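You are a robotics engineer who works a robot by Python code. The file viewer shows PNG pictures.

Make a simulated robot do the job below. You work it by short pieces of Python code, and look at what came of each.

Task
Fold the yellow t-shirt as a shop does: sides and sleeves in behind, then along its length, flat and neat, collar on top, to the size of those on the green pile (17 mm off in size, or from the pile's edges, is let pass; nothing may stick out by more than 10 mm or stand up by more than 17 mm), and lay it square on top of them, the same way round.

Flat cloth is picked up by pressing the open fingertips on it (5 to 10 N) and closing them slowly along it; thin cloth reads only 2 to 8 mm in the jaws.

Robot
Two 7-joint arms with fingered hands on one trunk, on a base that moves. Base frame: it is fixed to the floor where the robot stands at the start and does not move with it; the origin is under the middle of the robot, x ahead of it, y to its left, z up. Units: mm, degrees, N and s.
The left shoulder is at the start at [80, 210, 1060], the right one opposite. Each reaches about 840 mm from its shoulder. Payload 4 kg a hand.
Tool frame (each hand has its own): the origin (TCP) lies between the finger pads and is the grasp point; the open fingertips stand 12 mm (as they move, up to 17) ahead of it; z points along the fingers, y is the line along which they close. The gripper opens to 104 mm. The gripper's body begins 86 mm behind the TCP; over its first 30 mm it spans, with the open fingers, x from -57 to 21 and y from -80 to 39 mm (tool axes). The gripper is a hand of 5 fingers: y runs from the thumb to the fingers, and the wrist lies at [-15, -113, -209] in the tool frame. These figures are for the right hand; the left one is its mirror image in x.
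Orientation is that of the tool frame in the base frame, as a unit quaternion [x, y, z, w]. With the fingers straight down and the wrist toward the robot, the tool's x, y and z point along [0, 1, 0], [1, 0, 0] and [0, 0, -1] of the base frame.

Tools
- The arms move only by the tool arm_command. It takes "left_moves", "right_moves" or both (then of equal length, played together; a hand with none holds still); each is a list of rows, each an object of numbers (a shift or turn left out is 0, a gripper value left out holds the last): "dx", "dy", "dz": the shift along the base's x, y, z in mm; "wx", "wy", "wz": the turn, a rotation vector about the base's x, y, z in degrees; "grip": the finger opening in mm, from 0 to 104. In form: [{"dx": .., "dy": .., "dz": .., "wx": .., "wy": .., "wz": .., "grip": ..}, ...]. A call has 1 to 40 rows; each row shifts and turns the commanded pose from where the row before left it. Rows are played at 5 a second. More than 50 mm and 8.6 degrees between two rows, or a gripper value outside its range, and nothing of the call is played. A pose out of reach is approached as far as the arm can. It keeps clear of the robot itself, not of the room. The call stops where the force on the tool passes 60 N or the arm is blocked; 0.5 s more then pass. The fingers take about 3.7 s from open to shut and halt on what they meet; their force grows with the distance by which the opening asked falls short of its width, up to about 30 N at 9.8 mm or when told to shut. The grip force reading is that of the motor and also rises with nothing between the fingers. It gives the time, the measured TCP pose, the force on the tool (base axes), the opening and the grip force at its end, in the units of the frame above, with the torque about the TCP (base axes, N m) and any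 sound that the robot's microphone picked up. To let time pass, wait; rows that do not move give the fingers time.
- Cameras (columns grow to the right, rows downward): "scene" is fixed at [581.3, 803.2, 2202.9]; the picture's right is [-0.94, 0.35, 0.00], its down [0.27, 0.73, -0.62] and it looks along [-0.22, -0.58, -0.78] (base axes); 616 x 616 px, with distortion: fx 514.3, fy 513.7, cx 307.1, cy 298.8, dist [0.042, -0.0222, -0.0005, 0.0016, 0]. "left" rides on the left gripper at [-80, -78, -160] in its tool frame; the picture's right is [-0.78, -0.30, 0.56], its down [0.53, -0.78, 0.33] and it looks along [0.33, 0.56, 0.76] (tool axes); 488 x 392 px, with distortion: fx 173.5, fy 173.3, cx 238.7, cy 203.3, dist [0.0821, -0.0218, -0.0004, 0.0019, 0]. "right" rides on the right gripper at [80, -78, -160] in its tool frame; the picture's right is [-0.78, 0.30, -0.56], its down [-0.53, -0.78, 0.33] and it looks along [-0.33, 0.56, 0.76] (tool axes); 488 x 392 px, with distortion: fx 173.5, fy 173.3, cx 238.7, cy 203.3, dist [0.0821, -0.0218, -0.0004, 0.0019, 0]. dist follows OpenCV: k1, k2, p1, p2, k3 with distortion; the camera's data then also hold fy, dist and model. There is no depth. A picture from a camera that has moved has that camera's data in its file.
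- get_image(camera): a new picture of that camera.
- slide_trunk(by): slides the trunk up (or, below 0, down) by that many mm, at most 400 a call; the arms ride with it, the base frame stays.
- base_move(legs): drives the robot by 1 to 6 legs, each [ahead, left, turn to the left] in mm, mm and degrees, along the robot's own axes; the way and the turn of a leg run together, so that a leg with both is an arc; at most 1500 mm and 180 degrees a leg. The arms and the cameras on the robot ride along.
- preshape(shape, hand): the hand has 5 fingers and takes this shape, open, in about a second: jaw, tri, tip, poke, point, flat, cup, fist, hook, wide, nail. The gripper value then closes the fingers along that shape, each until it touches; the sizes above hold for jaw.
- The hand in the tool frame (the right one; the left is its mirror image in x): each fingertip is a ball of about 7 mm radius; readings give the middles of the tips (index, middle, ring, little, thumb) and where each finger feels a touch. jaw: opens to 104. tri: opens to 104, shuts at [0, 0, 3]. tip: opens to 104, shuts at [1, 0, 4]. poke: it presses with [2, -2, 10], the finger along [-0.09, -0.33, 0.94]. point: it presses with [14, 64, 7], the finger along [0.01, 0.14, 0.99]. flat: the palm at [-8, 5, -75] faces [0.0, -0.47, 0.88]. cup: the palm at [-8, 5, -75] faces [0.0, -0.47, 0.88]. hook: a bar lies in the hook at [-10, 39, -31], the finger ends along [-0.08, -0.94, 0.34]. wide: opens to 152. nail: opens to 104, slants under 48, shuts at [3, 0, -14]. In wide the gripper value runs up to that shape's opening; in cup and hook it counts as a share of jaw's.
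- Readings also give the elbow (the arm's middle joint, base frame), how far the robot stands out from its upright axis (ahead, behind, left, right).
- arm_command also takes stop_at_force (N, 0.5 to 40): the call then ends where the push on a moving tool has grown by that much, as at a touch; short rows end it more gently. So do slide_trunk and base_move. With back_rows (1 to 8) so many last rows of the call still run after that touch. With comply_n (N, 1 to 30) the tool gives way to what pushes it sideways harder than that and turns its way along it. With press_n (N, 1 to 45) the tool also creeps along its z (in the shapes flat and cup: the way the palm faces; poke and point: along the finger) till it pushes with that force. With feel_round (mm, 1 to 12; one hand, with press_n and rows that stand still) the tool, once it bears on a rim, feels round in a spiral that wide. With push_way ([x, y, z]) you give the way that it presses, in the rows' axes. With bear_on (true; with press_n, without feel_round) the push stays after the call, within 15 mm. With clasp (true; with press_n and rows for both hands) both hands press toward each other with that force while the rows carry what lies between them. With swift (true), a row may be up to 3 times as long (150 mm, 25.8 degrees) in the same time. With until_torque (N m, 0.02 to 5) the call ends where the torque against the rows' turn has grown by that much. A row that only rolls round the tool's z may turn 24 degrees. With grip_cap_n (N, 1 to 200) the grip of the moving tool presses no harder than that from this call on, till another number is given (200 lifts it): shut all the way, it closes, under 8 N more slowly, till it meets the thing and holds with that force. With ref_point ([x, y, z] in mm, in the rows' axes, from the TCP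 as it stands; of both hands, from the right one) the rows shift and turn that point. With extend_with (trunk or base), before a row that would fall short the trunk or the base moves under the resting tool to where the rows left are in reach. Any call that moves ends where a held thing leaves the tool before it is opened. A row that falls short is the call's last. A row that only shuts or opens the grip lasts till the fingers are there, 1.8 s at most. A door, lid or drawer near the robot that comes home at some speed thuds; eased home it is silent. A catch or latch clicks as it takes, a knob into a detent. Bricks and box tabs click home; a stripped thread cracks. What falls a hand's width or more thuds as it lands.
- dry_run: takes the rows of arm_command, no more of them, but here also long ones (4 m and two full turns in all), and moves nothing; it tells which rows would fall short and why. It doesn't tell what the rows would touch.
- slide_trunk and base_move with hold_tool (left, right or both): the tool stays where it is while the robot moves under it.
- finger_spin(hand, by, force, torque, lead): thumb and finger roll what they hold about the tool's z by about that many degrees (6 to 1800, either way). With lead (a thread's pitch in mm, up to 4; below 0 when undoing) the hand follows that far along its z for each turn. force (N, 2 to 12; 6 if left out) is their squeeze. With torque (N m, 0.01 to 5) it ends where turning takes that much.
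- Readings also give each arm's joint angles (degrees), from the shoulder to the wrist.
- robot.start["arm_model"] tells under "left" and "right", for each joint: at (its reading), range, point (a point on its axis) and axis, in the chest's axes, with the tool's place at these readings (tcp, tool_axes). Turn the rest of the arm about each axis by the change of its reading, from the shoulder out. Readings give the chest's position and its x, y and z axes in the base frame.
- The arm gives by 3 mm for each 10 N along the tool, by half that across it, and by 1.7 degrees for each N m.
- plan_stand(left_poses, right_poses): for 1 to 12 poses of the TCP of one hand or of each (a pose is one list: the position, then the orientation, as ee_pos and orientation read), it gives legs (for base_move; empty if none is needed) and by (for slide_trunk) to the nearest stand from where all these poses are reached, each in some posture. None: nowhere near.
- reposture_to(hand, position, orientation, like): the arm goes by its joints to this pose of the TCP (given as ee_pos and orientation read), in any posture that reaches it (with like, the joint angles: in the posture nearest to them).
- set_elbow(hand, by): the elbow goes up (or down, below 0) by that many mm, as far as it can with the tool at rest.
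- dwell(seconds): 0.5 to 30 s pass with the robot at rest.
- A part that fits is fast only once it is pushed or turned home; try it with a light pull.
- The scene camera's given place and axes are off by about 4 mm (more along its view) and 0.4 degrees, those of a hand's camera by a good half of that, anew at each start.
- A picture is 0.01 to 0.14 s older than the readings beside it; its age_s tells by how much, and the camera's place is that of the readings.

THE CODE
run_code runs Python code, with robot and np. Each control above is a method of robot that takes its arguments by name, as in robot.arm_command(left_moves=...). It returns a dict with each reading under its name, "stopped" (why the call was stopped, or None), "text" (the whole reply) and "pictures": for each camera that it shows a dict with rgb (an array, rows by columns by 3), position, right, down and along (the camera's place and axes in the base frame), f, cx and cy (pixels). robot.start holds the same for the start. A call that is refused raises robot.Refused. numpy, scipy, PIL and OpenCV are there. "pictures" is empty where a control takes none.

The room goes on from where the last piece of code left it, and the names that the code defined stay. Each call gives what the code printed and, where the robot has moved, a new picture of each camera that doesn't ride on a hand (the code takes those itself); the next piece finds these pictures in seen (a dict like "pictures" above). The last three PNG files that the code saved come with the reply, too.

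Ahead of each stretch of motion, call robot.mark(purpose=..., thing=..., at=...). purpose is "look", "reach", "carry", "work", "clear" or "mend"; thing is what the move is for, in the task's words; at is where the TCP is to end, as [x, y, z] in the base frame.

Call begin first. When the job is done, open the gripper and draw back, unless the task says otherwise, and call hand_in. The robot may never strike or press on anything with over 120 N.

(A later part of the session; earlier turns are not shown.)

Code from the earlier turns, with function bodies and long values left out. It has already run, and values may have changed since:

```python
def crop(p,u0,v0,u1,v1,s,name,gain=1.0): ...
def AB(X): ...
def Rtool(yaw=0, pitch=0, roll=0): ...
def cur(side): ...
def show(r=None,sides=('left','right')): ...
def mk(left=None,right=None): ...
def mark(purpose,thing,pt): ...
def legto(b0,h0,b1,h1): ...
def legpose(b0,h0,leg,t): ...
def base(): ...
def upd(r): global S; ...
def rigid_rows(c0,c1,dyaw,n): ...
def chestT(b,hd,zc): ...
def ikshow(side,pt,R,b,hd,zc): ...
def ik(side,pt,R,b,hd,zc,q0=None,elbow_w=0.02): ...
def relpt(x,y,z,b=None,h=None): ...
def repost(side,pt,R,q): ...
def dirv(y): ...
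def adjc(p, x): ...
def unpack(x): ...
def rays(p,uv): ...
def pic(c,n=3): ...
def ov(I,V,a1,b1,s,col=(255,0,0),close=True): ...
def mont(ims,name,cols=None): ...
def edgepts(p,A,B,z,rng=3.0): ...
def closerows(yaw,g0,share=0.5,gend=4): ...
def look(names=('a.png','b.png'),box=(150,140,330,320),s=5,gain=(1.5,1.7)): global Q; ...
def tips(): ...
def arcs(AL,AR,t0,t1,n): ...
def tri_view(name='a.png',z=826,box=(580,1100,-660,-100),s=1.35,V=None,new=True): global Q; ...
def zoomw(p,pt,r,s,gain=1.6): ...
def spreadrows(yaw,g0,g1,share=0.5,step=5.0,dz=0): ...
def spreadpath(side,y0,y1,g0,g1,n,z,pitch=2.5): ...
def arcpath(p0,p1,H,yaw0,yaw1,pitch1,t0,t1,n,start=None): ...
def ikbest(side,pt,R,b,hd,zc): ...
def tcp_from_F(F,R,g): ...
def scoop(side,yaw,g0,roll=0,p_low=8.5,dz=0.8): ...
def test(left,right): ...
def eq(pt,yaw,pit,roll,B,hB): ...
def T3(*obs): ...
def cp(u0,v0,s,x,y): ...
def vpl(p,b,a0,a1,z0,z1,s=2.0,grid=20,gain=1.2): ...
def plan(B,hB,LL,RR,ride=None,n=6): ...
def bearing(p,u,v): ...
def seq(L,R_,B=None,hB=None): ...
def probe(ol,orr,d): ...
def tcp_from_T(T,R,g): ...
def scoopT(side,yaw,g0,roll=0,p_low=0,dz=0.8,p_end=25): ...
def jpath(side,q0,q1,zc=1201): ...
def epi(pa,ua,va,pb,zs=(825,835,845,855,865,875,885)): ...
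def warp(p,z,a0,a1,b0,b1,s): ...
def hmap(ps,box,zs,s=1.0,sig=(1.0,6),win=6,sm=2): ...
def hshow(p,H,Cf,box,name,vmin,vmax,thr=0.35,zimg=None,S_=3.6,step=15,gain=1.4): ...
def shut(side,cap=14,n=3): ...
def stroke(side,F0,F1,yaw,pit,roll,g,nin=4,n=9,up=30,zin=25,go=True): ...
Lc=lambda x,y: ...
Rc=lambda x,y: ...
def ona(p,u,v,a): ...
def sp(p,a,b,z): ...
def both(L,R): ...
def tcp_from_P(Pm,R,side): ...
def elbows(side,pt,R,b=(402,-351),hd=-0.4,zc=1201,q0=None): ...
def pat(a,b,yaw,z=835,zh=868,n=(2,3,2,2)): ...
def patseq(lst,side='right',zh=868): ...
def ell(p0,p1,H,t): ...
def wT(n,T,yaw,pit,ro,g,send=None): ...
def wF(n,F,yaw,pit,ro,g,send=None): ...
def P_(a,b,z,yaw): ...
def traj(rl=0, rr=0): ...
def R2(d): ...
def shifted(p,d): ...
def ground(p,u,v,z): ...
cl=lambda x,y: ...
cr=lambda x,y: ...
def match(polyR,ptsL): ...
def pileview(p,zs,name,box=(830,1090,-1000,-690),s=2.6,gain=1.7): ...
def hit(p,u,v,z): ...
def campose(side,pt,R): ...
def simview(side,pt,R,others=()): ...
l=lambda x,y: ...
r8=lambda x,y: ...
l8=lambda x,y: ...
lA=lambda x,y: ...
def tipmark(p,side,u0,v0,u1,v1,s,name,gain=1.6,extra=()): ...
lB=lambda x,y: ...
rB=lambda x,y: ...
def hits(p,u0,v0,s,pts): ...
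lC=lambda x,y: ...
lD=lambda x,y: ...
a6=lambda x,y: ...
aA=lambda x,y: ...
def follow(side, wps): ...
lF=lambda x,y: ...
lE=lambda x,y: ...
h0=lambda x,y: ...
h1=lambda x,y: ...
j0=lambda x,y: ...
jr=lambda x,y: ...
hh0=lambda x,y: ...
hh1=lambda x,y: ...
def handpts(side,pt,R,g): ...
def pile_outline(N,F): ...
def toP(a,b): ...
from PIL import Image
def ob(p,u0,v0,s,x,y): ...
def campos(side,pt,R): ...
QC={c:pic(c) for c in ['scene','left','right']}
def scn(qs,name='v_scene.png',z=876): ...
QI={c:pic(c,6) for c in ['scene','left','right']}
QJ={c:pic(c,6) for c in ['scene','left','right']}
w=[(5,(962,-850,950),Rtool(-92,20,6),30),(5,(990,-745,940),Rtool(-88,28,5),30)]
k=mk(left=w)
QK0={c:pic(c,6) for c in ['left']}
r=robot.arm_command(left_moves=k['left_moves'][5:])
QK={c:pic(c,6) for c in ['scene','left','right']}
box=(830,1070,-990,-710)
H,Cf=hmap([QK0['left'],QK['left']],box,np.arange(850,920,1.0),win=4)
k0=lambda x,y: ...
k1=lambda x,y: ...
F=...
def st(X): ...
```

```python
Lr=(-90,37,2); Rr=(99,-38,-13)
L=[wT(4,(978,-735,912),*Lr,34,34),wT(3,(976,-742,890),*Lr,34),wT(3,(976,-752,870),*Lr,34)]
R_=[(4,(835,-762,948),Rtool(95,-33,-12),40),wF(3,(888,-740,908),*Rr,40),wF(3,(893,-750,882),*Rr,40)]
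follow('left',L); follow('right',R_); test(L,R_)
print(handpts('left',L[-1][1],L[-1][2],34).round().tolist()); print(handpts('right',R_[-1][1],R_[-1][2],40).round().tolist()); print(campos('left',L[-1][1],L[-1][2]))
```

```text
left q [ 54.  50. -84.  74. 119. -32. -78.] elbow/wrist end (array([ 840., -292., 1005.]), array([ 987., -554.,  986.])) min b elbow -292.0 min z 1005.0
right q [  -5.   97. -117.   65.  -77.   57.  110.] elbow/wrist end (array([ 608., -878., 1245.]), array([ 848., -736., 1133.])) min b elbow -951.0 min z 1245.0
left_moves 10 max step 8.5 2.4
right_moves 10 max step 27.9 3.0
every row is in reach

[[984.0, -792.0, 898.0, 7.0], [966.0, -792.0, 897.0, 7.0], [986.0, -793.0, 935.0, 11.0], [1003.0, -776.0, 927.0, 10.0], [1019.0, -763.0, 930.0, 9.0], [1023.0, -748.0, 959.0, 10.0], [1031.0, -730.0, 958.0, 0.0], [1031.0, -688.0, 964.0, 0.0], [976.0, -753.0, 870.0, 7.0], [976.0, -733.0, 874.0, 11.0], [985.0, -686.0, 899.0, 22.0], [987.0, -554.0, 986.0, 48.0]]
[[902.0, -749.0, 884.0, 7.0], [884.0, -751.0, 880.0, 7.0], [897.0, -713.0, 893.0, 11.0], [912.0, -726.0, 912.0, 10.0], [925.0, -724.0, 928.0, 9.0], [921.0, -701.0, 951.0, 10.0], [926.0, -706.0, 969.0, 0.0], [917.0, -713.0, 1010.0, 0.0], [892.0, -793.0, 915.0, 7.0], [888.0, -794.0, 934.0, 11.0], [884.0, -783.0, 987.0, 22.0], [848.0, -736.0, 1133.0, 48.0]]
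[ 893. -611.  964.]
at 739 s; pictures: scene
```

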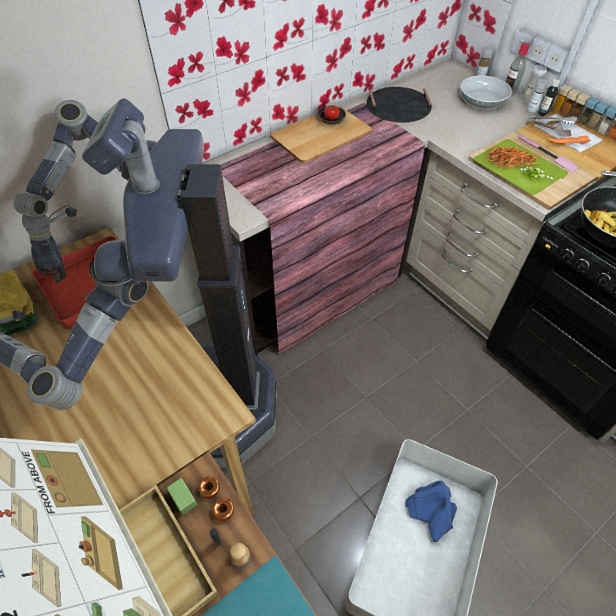

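```python
L=[wT(4,(983,-735,912),*Lr,34,34),wT(3,(981,-742,890),*Lr,34),wT(3,(981,-752,870.5),*Lr,34)]
R_=[(4,(835,-762,948),Rtool(95,-33,-12),40),wF(3,(887,-740,908),*Rr,40),wF(3,(891,-750,883),*Rr,40)]
mark('reach','shoulders of the yellow t-shirt',L[-1][1])
r=robot.arm_command(**mk(left=L,right=R_)); show(r); tips()
QL={c:pic(c,6) for c in ['left','right']}
tipmark(QL['left'],['left','right'],195,110,415,300,6,'v_left.png',1.8)
tipmark(QL['right'],['right'],140,180,320,350,7,'v_right.png',1.9)
```

```text
left_moves 10 max step 8.5 2.4
right_moves 10 max step 28.1 3.0
stopped: None t 741.4
left tcp [ 979.8 -769.7  887.5] z_ax [ 0.03 -0.6  -0.8 ] y_ax [-0.02 -0.8   0.6 ] F [-0.1 -1.1  0.1] open 33.5 gf 0.1 elbow [ 844. -290. 1006.] q [55.3, 49.9, -84.8, 75.3, 118.0, -32.3, -76.5]
right tcp [ 889.6 -768.5  901.1] z_ax [ 0.27 -0.59 -0.76] y_ax [ 0.01  0.79 -0.61] F [-1.4 -1.  -0.5] open 40.0 gf 0.0 elbow [ 610. -883. 1251.] q [-5.0, 98.0, -117.4, 67.7, -77.9, 56.8, 113.1]
base [ 436. -491.] -38.1 chest z 1200.0
left [[-8.7, 23.8, 3.6], [8.8, 23.8, 4.1], [24.5, -6.5, -54.2], [35.4, -8.2, -62.0], [-0.1, -24.0, 2.3]] [None, None, None, None, [-2.4, -27.8, 13.3]]
right [[8.6, 27.0, 4.3], [-9.1, 27.0, 4.8], [-25.8, -7.3, -54.0], [-36.0, -7.7, -62.1], [-0.5, -28.1, 3.3]] None
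at 741 s; pictures: scene, v_left.png, v_right.png
```

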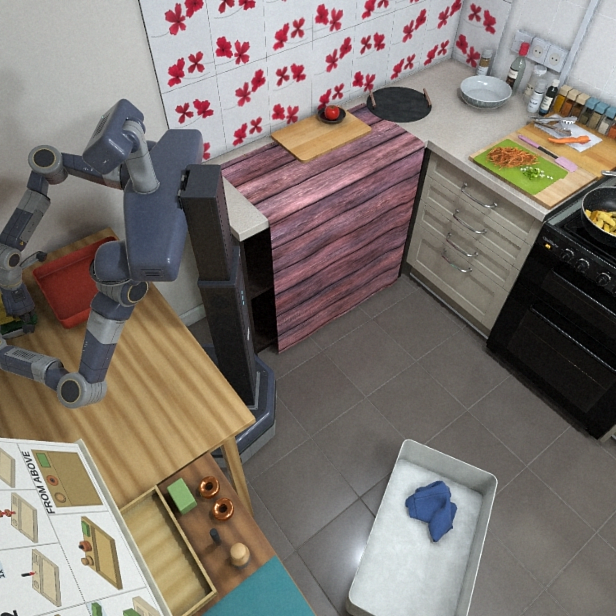

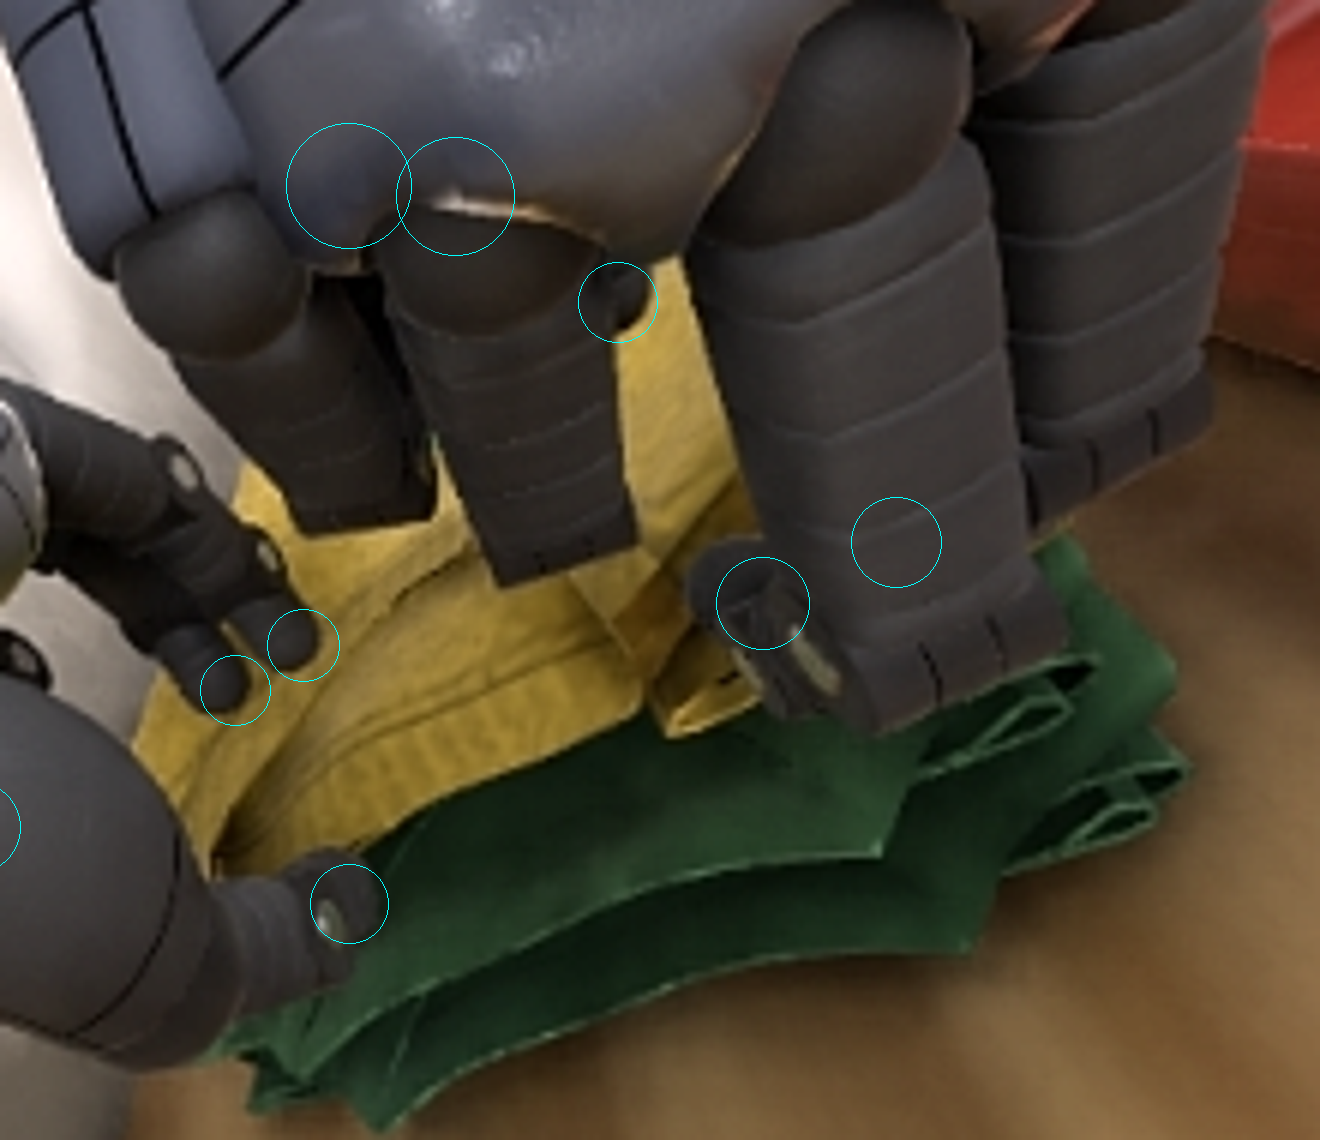

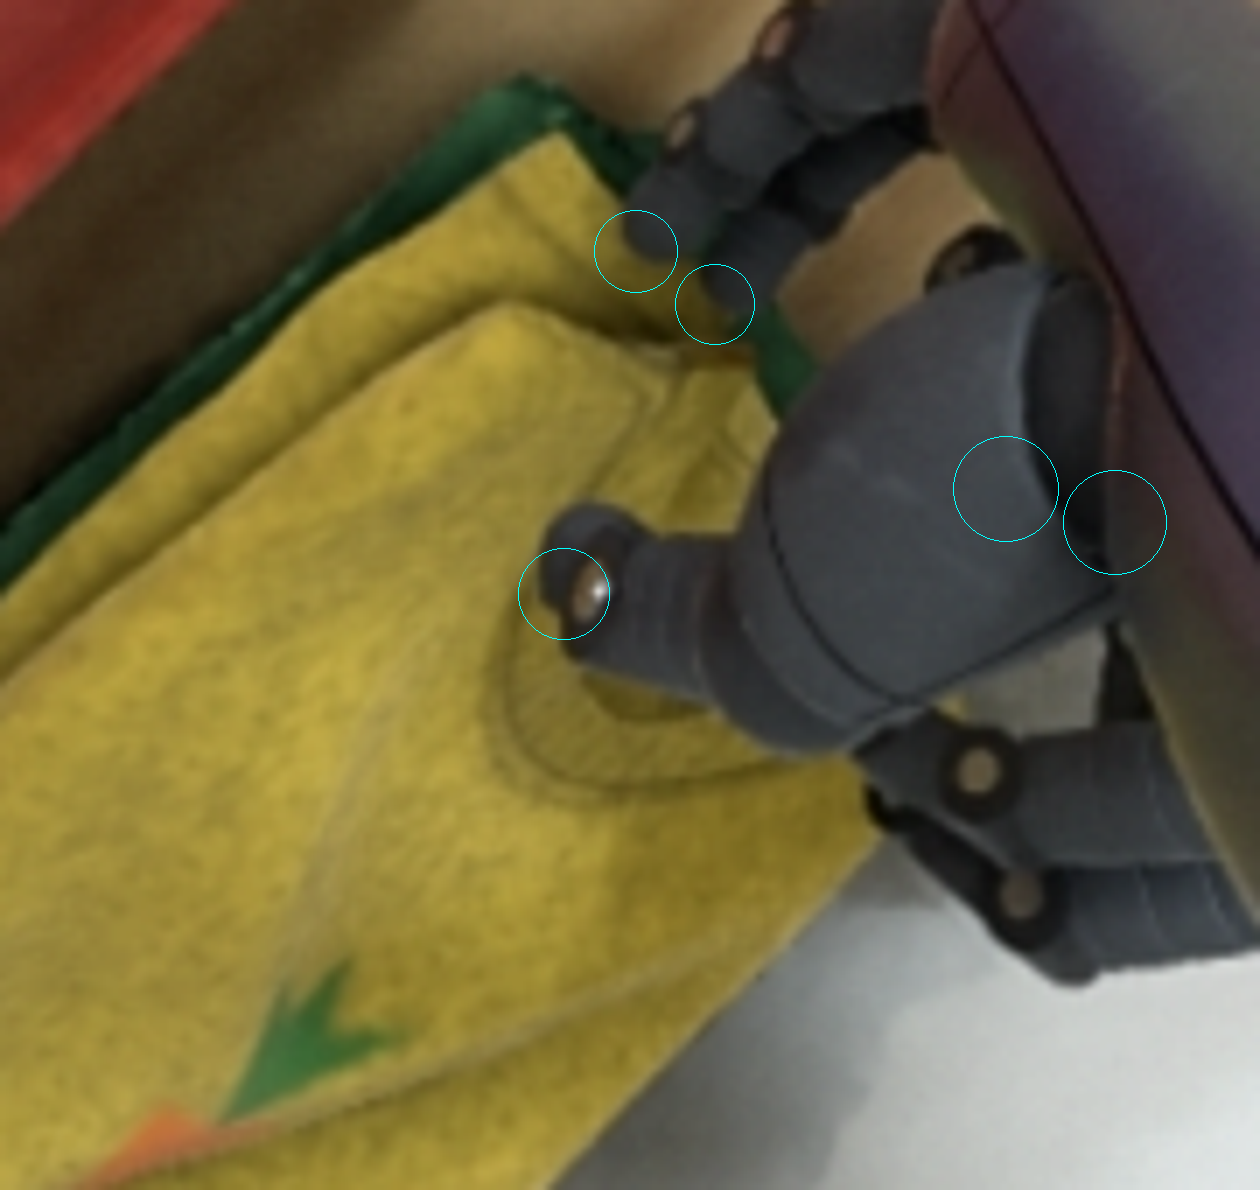

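```python
L=[wT(1,(981,-753,872.8),*Lr,34),wT(5,(981,-772,873.5),*Lr,34),wT(3,(981,-776,887),*Lr,34)]
R_=[wF(1,(891,-754,881.5),*Rr,40),wF(5,(892,-783,883),*Rr,40),wF(3,(892,-785,897),*Rr,40)]
mark('work','shoulders of the yellow t-shirt',L[-1][1])
r=robot.arm_command(**mk(left=L,right=R_)); show(r); tips()
QM={c:pic(c,6) for c in ['left','right']}
tipmark(QM['left'],['left','right'],195,110,415,300,6,'v_left.png',1.8)
tipmark(QM['right'],['right'],140,180,320,350,7,'v_right.png',1.9)
```

```text
left_moves 9 max step 6.2 0.3
right_moves 9 max step 7.3 0.5
stopped: None t 743.8
left tcp [ 980.8 -793.8  902.8] z_ax [ 0.02 -0.6  -0.8 ] y_ax [-0.02 -0.8   0.6 ] F [-0.5 -2.2 -2.2] open 35.3 gf 0.0 elbow [ 860. -305. 1018.] q [50.6, 52.9, -84.0, 74.0, 119.2, -29.8, -73.7]
right tcp [ 890.5 -805.   916.7] z_ax [ 0.27 -0.58 -0.77] y_ax [ 0.01  0.8  -0.6 ] F [-0.6 -0.3 -0.4] open 40.0 gf 0.2 elbow [ 593. -902. 1257.] q [-0.2, 99.2, -115.7, 67.3, -76.0, 58.0, 107.3]
base [ 436. -491.] -38.1 chest z 1200.2
left [[-8.7, 23.8, 3.6], [8.8, 23.8, 4.1], [24.5, -6.5, -54.2], [35.4, -8.2, -62.0], [0.1, -24.3, 3.0]] None
right [[8.6, 27.0, 4.3], [-9.1, 27.0, 4.8], [-25.8, -7.3, -54.0], [-36.0, -7.7, -62.1], [-0.5, -28.1, 3.3]] None
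at 744 s; pictures: scene, v_left.png, v_right.png
```

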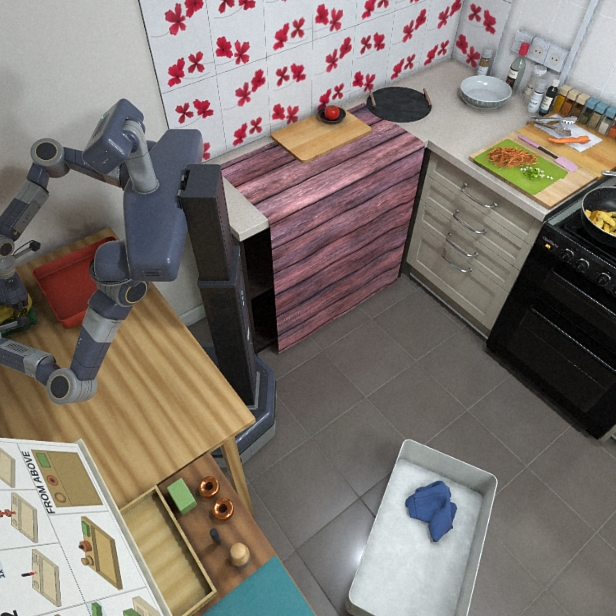

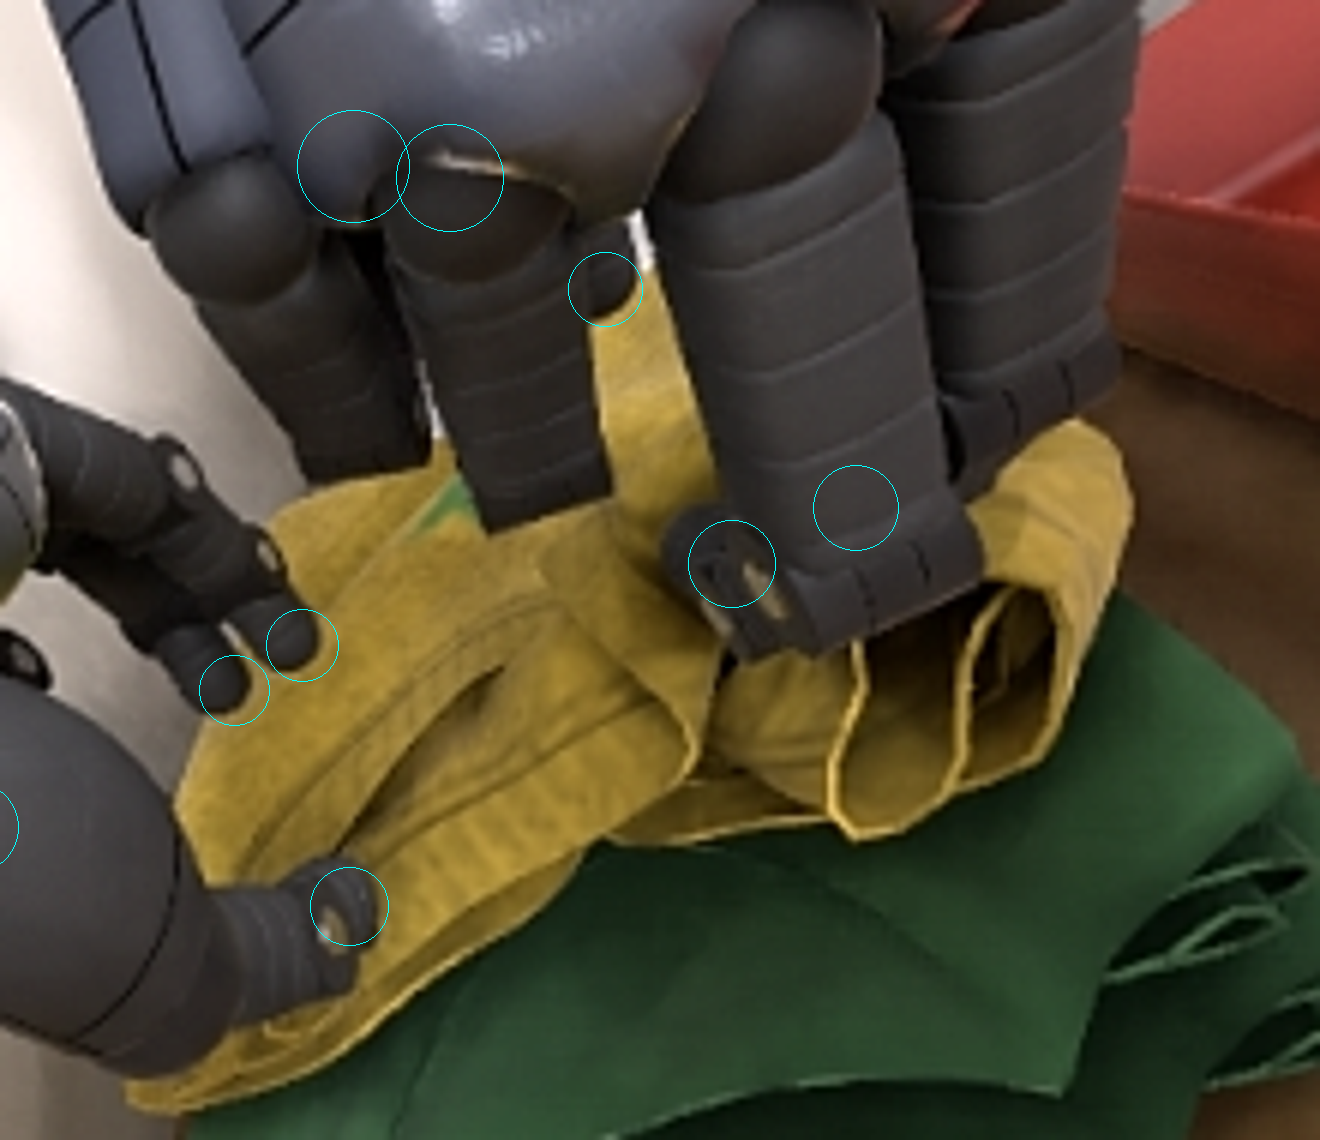

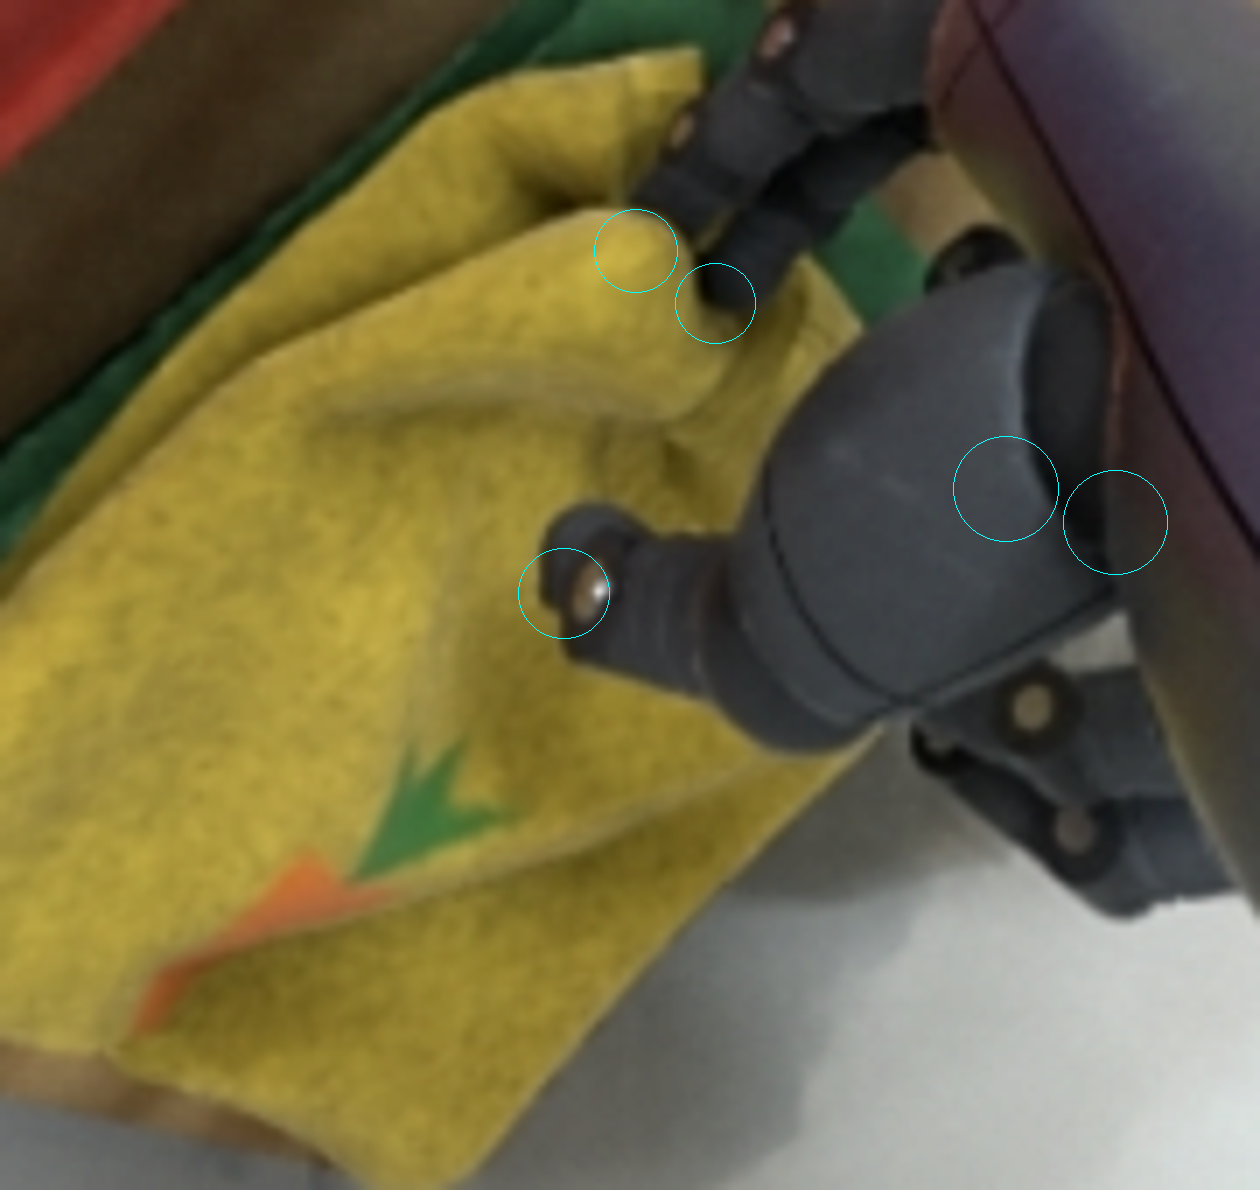

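```python
Rr2=(99,-33,-13)
R_=[wF(2,(892,-785,898),99,-35,-13,29,29),wF(2,(892,-785,898),*Rr2,18,18),wF(2,(892,-785,898),*Rr2,8,8),wF(1,(892,-785,898),*Rr2,3,0),(3,None,None)]
L=[wT(2,(981,-773,893),*Lr,34),wT(5,(978,-742,893),*Lr,34),(3,None,None)]
mark('work','near shoulder of the yellow t-shirt',R_[-2][1])
r=robot.arm_command(**mk(left=L,right=R_),grip_cap_n=14); show(r); tips()
QN={c:pic(c,6) for c in ['left','right']}
tipmark(QN['left'],['left','right'],195,110,415,300,6,'v_left.png',1.8)
tipmark(QN['right'],['right'],140,180,320,350,7,'v_right.png',1.9)
```

```text
left_moves 10 max step 8.7 0.1
right_moves 10 max step 3.0 1.5
stopped: None t 746.3
left tcp [ 977.5 -760.2  909.1] z_ax [ 0.02 -0.6  -0.8 ] y_ax [-0.02 -0.8   0.6 ] F [-0.9 -2.9 -0.7] open 35.3 gf 0.2 elbow [ 847. -276. 1015.] q [58.2, 52.2, -86.0, 79.4, 117.4, -32.3, -72.5]
right tcp [ 890.8 -790.   904.8] z_ax [ 0.27 -0.51 -0.82] y_ax [-0.01  0.85 -0.53] F [-0.8 -0.8  0. ] open 8.3 gf 13.9 elbow [ 593. -906. 1241.] q [0.3, 96.2, -113.4, 65.4, -72.9, 57.9, 103.2]
base [ 436. -491.] -38.1 chest z 1200.2
left [[-8.7, 23.8, 3.6], [8.8, 23.8, 4.1], [24.5, -6.5, -54.2], [35.4, -8.2, -62.0], [0.1, -24.3, 3.0]] None
right [[7.7, 9.9, 2.9], [-10.2, 6.9, 1.6], [-25.6, -5.2, -64.0], [-37.2, -6.6, -68.9], [1.4, -6.2, 1.1]] None
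at 746 s; pictures: scene, v_left.png, v_right.png
```

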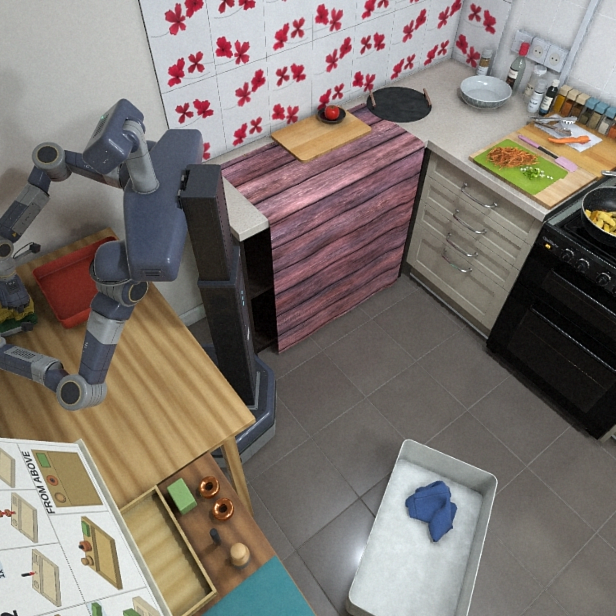

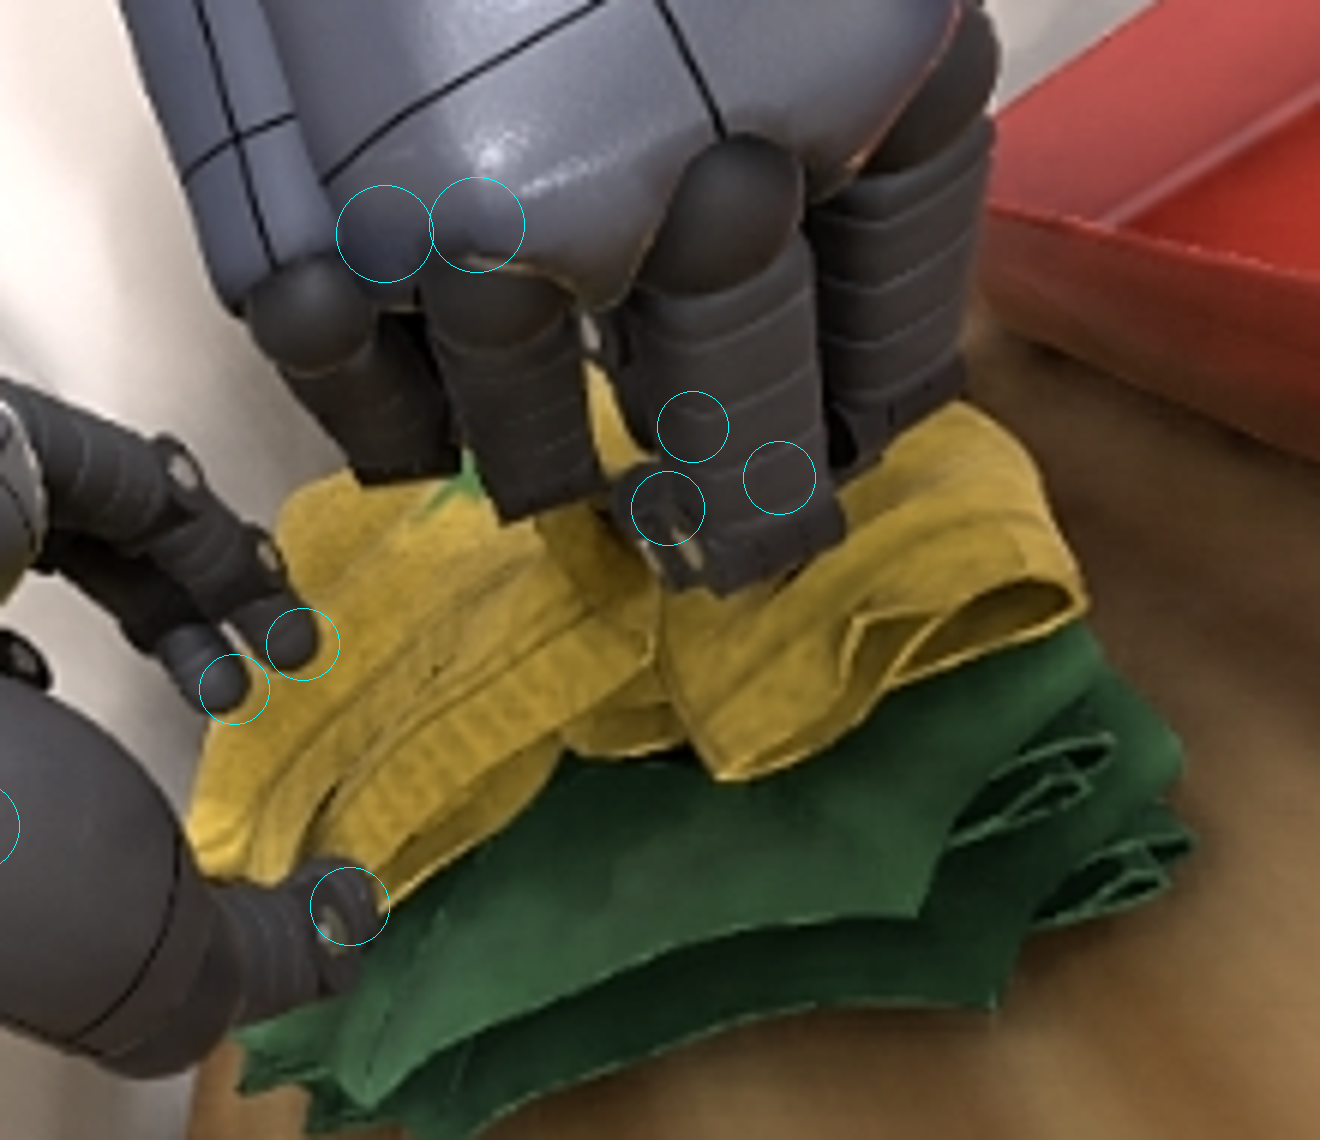

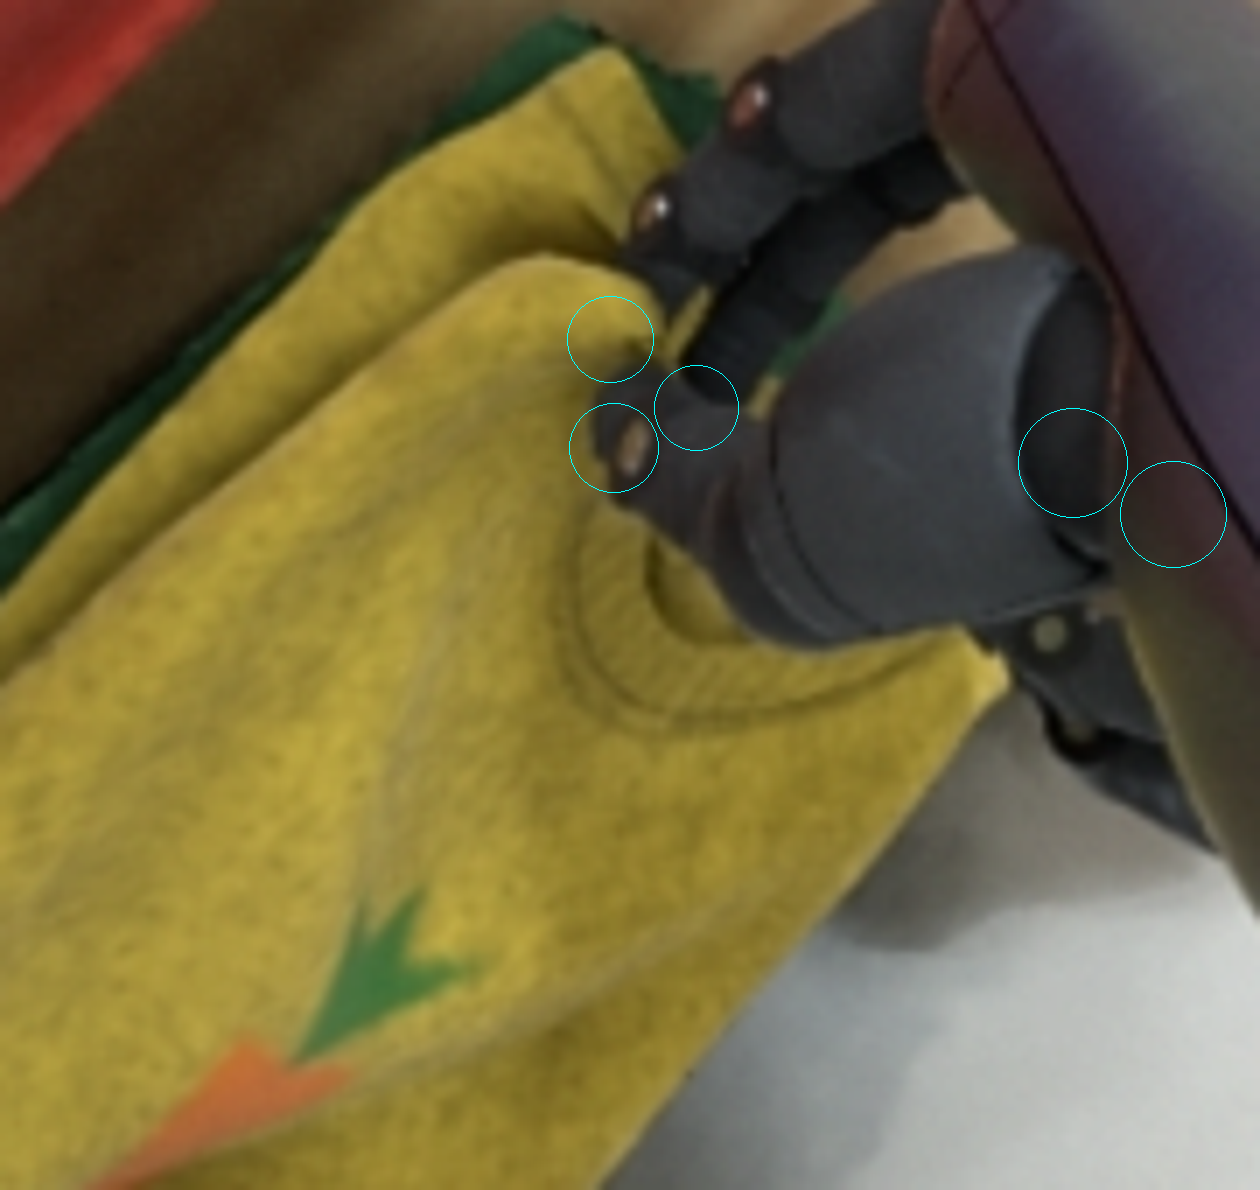

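```python
p,R=cur('right')
R_=[(5,p+[-4,20,12],R)]
mark('work','near shoulder of the yellow t-shirt',R_[-1][1])
r=robot.arm_command(**mk(right=R_)); show(r,('right',)); tips()
QO1={c:pic(c,6) for c in ['left','right']}
tipmark(QO1['left'],['left','right'],195,110,415,300,6,'v_left.png',1.8)
tipmark(QO1['right'],['right'],110,180,320,392,6,'v_right.png',1.9)
```

```text
right_moves 5 max step 5.9 0.0
stopped: None t 747.8
right tcp [ 886.6 -769.7  916.8] z_ax [ 0.27 -0.51 -0.82] y_ax [-0.01  0.85 -0.53] F [-0.7 -1.5 -0.8] open 5.0 gf 14.7 elbow [ 596. -899. 1251.] q [-0.9, 98.2, -113.1, 68.0, -73.0, 58.3, 106.9]
base [ 436. -491.] -38.1 chest z 1200.2
left [[-8.7, 23.8, 3.6], [8.8, 23.8, 4.1], [24.5, -6.5, -54.2], [35.4, -8.2, -62.0], [0.1, -24.3, 3.0]] None
right [[8.3, 8.3, 4.4], [-10.0, 6.1, 2.5], [-24.7, -4.0, -66.1], [-36.6, -4.9, -71.0], [1.2, -7.1, 2.0]] None
at 748 s; pictures: scene, v_left.png, v_right.png
```

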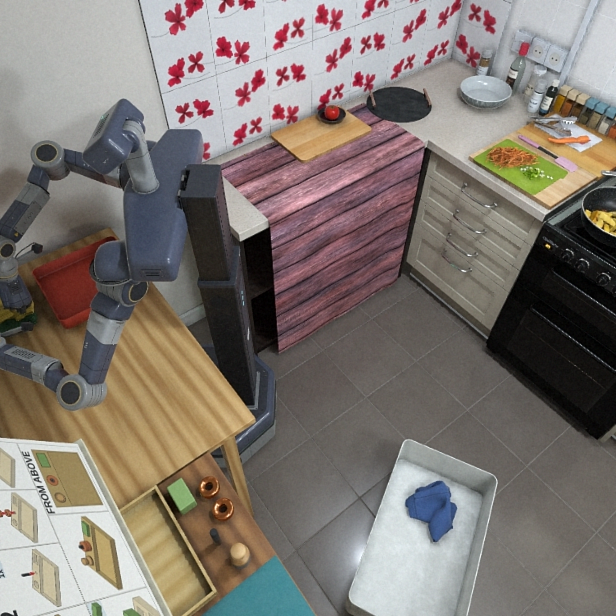

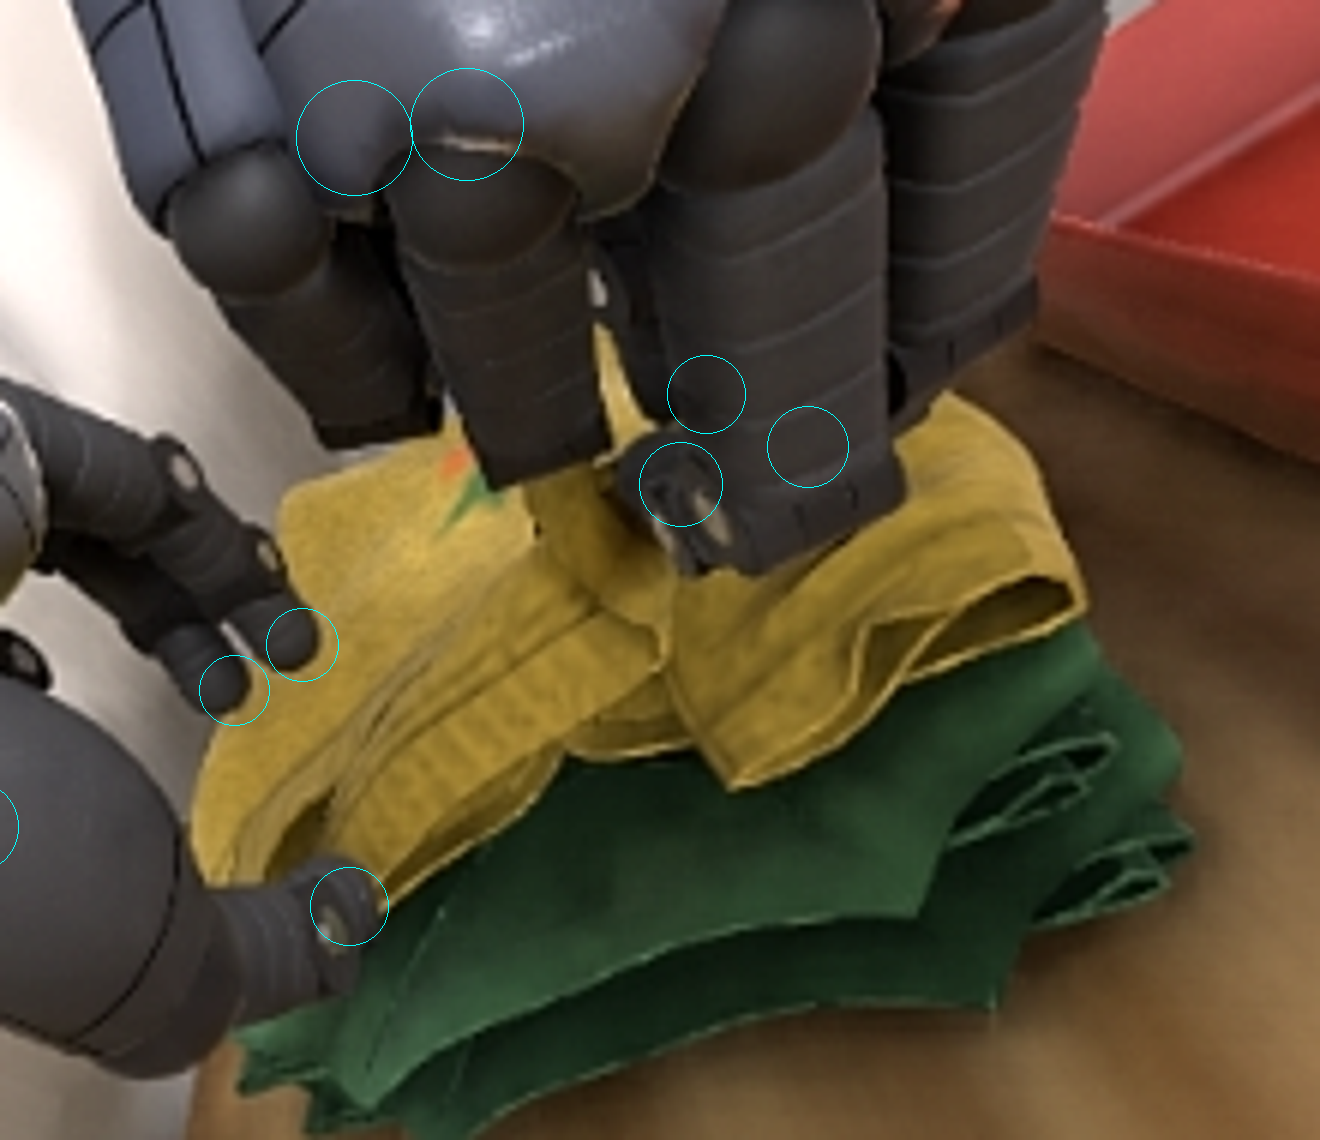

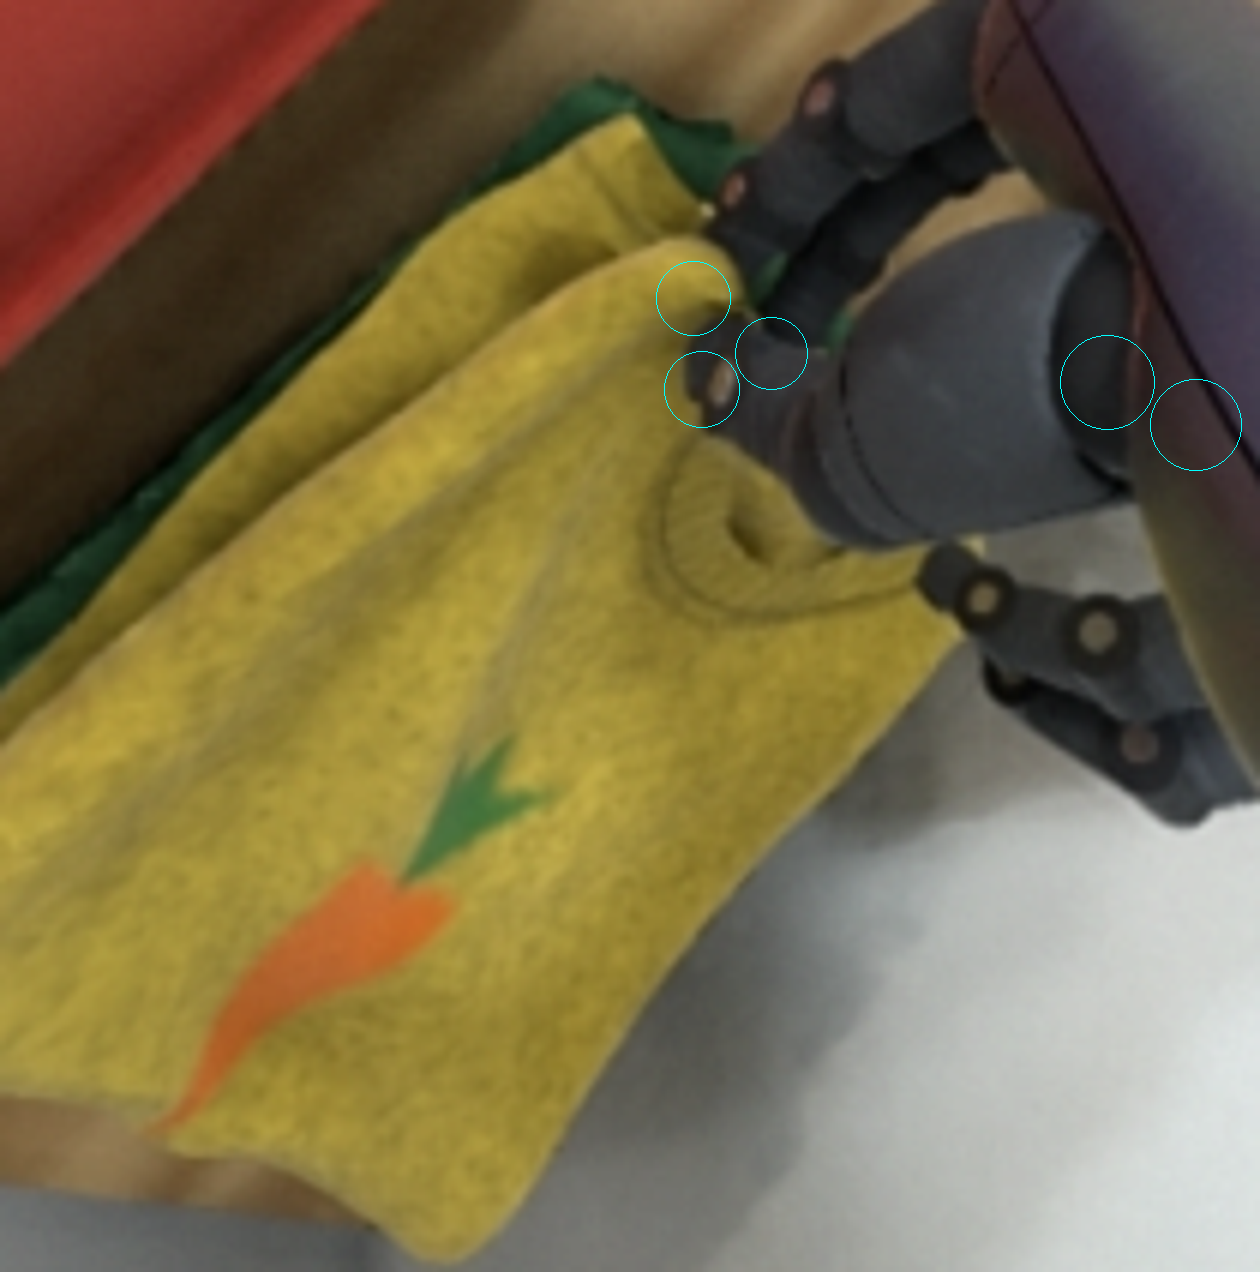

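```python
p,R=cur('right')
R_=[(4,p+[0,4,16],R)]
r=robot.arm_command(**mk(right=R_)); show(r,('right',))
Q2a={c:pic(c,6) for c in ['left']}
L=[wT(4,(976,-754,875),*Lr,34)]
mark('reach','collar of the yellow t-shirt',L[-1][1])
r=robot.arm_command(**mk(left=L)); show(r,('left',)); tips()
Q2b={c:pic(c,6) for c in ['left','right']}
tipmark(Q2a['left'],[],225,170,345,290,10,'v_right.png',1.9)
tipmark(Q2b['left'],['left'],225,170,345,290,10,'v_left.png',1.9)
```

```text
right_moves 4 max step 4.9 0.0
stopped: None t 749.0
right tcp [ 887.5 -765.5  933.1] z_ax [ 0.27 -0.51 -0.82] y_ax [-0.01  0.85 -0.53] F [-0.6 -1.6 -1.6] open 4.0 gf 13.7 elbow [ 595. -898. 1259.] q [-1.1, 99.9, -112.0, 68.3, -72.0, 59.9, 107.3]
base [ 436. -491.] -38.1 chest z 1200.2
left_moves 4 max step 6.4 0.1
stopped: None t 750.4
left tcp [ 975.1 -772.4  891.4] z_ax [ 0.03 -0.6  -0.8 ] y_ax [-0.03 -0.8   0.6 ] F [ 0.1 -0.9  0.4] open 35.3 gf 0.0 elbow [ 845. -288. 1008.] q [55.5, 50.4, -85.9, 76.6, 118.4, -30.9, -76.1]
base [ 436. -491.] -38.1 chest z 1200.3
left [[-8.7, 23.8, 3.6], [8.8, 23.8, 4.1], [24.5, -6.5, -54.2], [35.4, -8.2, -62.0], [0.1, -24.3, 3.0]] None
right [[8.3, 8.3, 4.4], [-8.3, 6.2, 2.2], [-24.7, -4.0, -66.1], [-36.6, -4.9, -71.0], [1.2, -7.1, 2.0]] None
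at 751 s; pictures: scene, v_right.png, v_left.png
```

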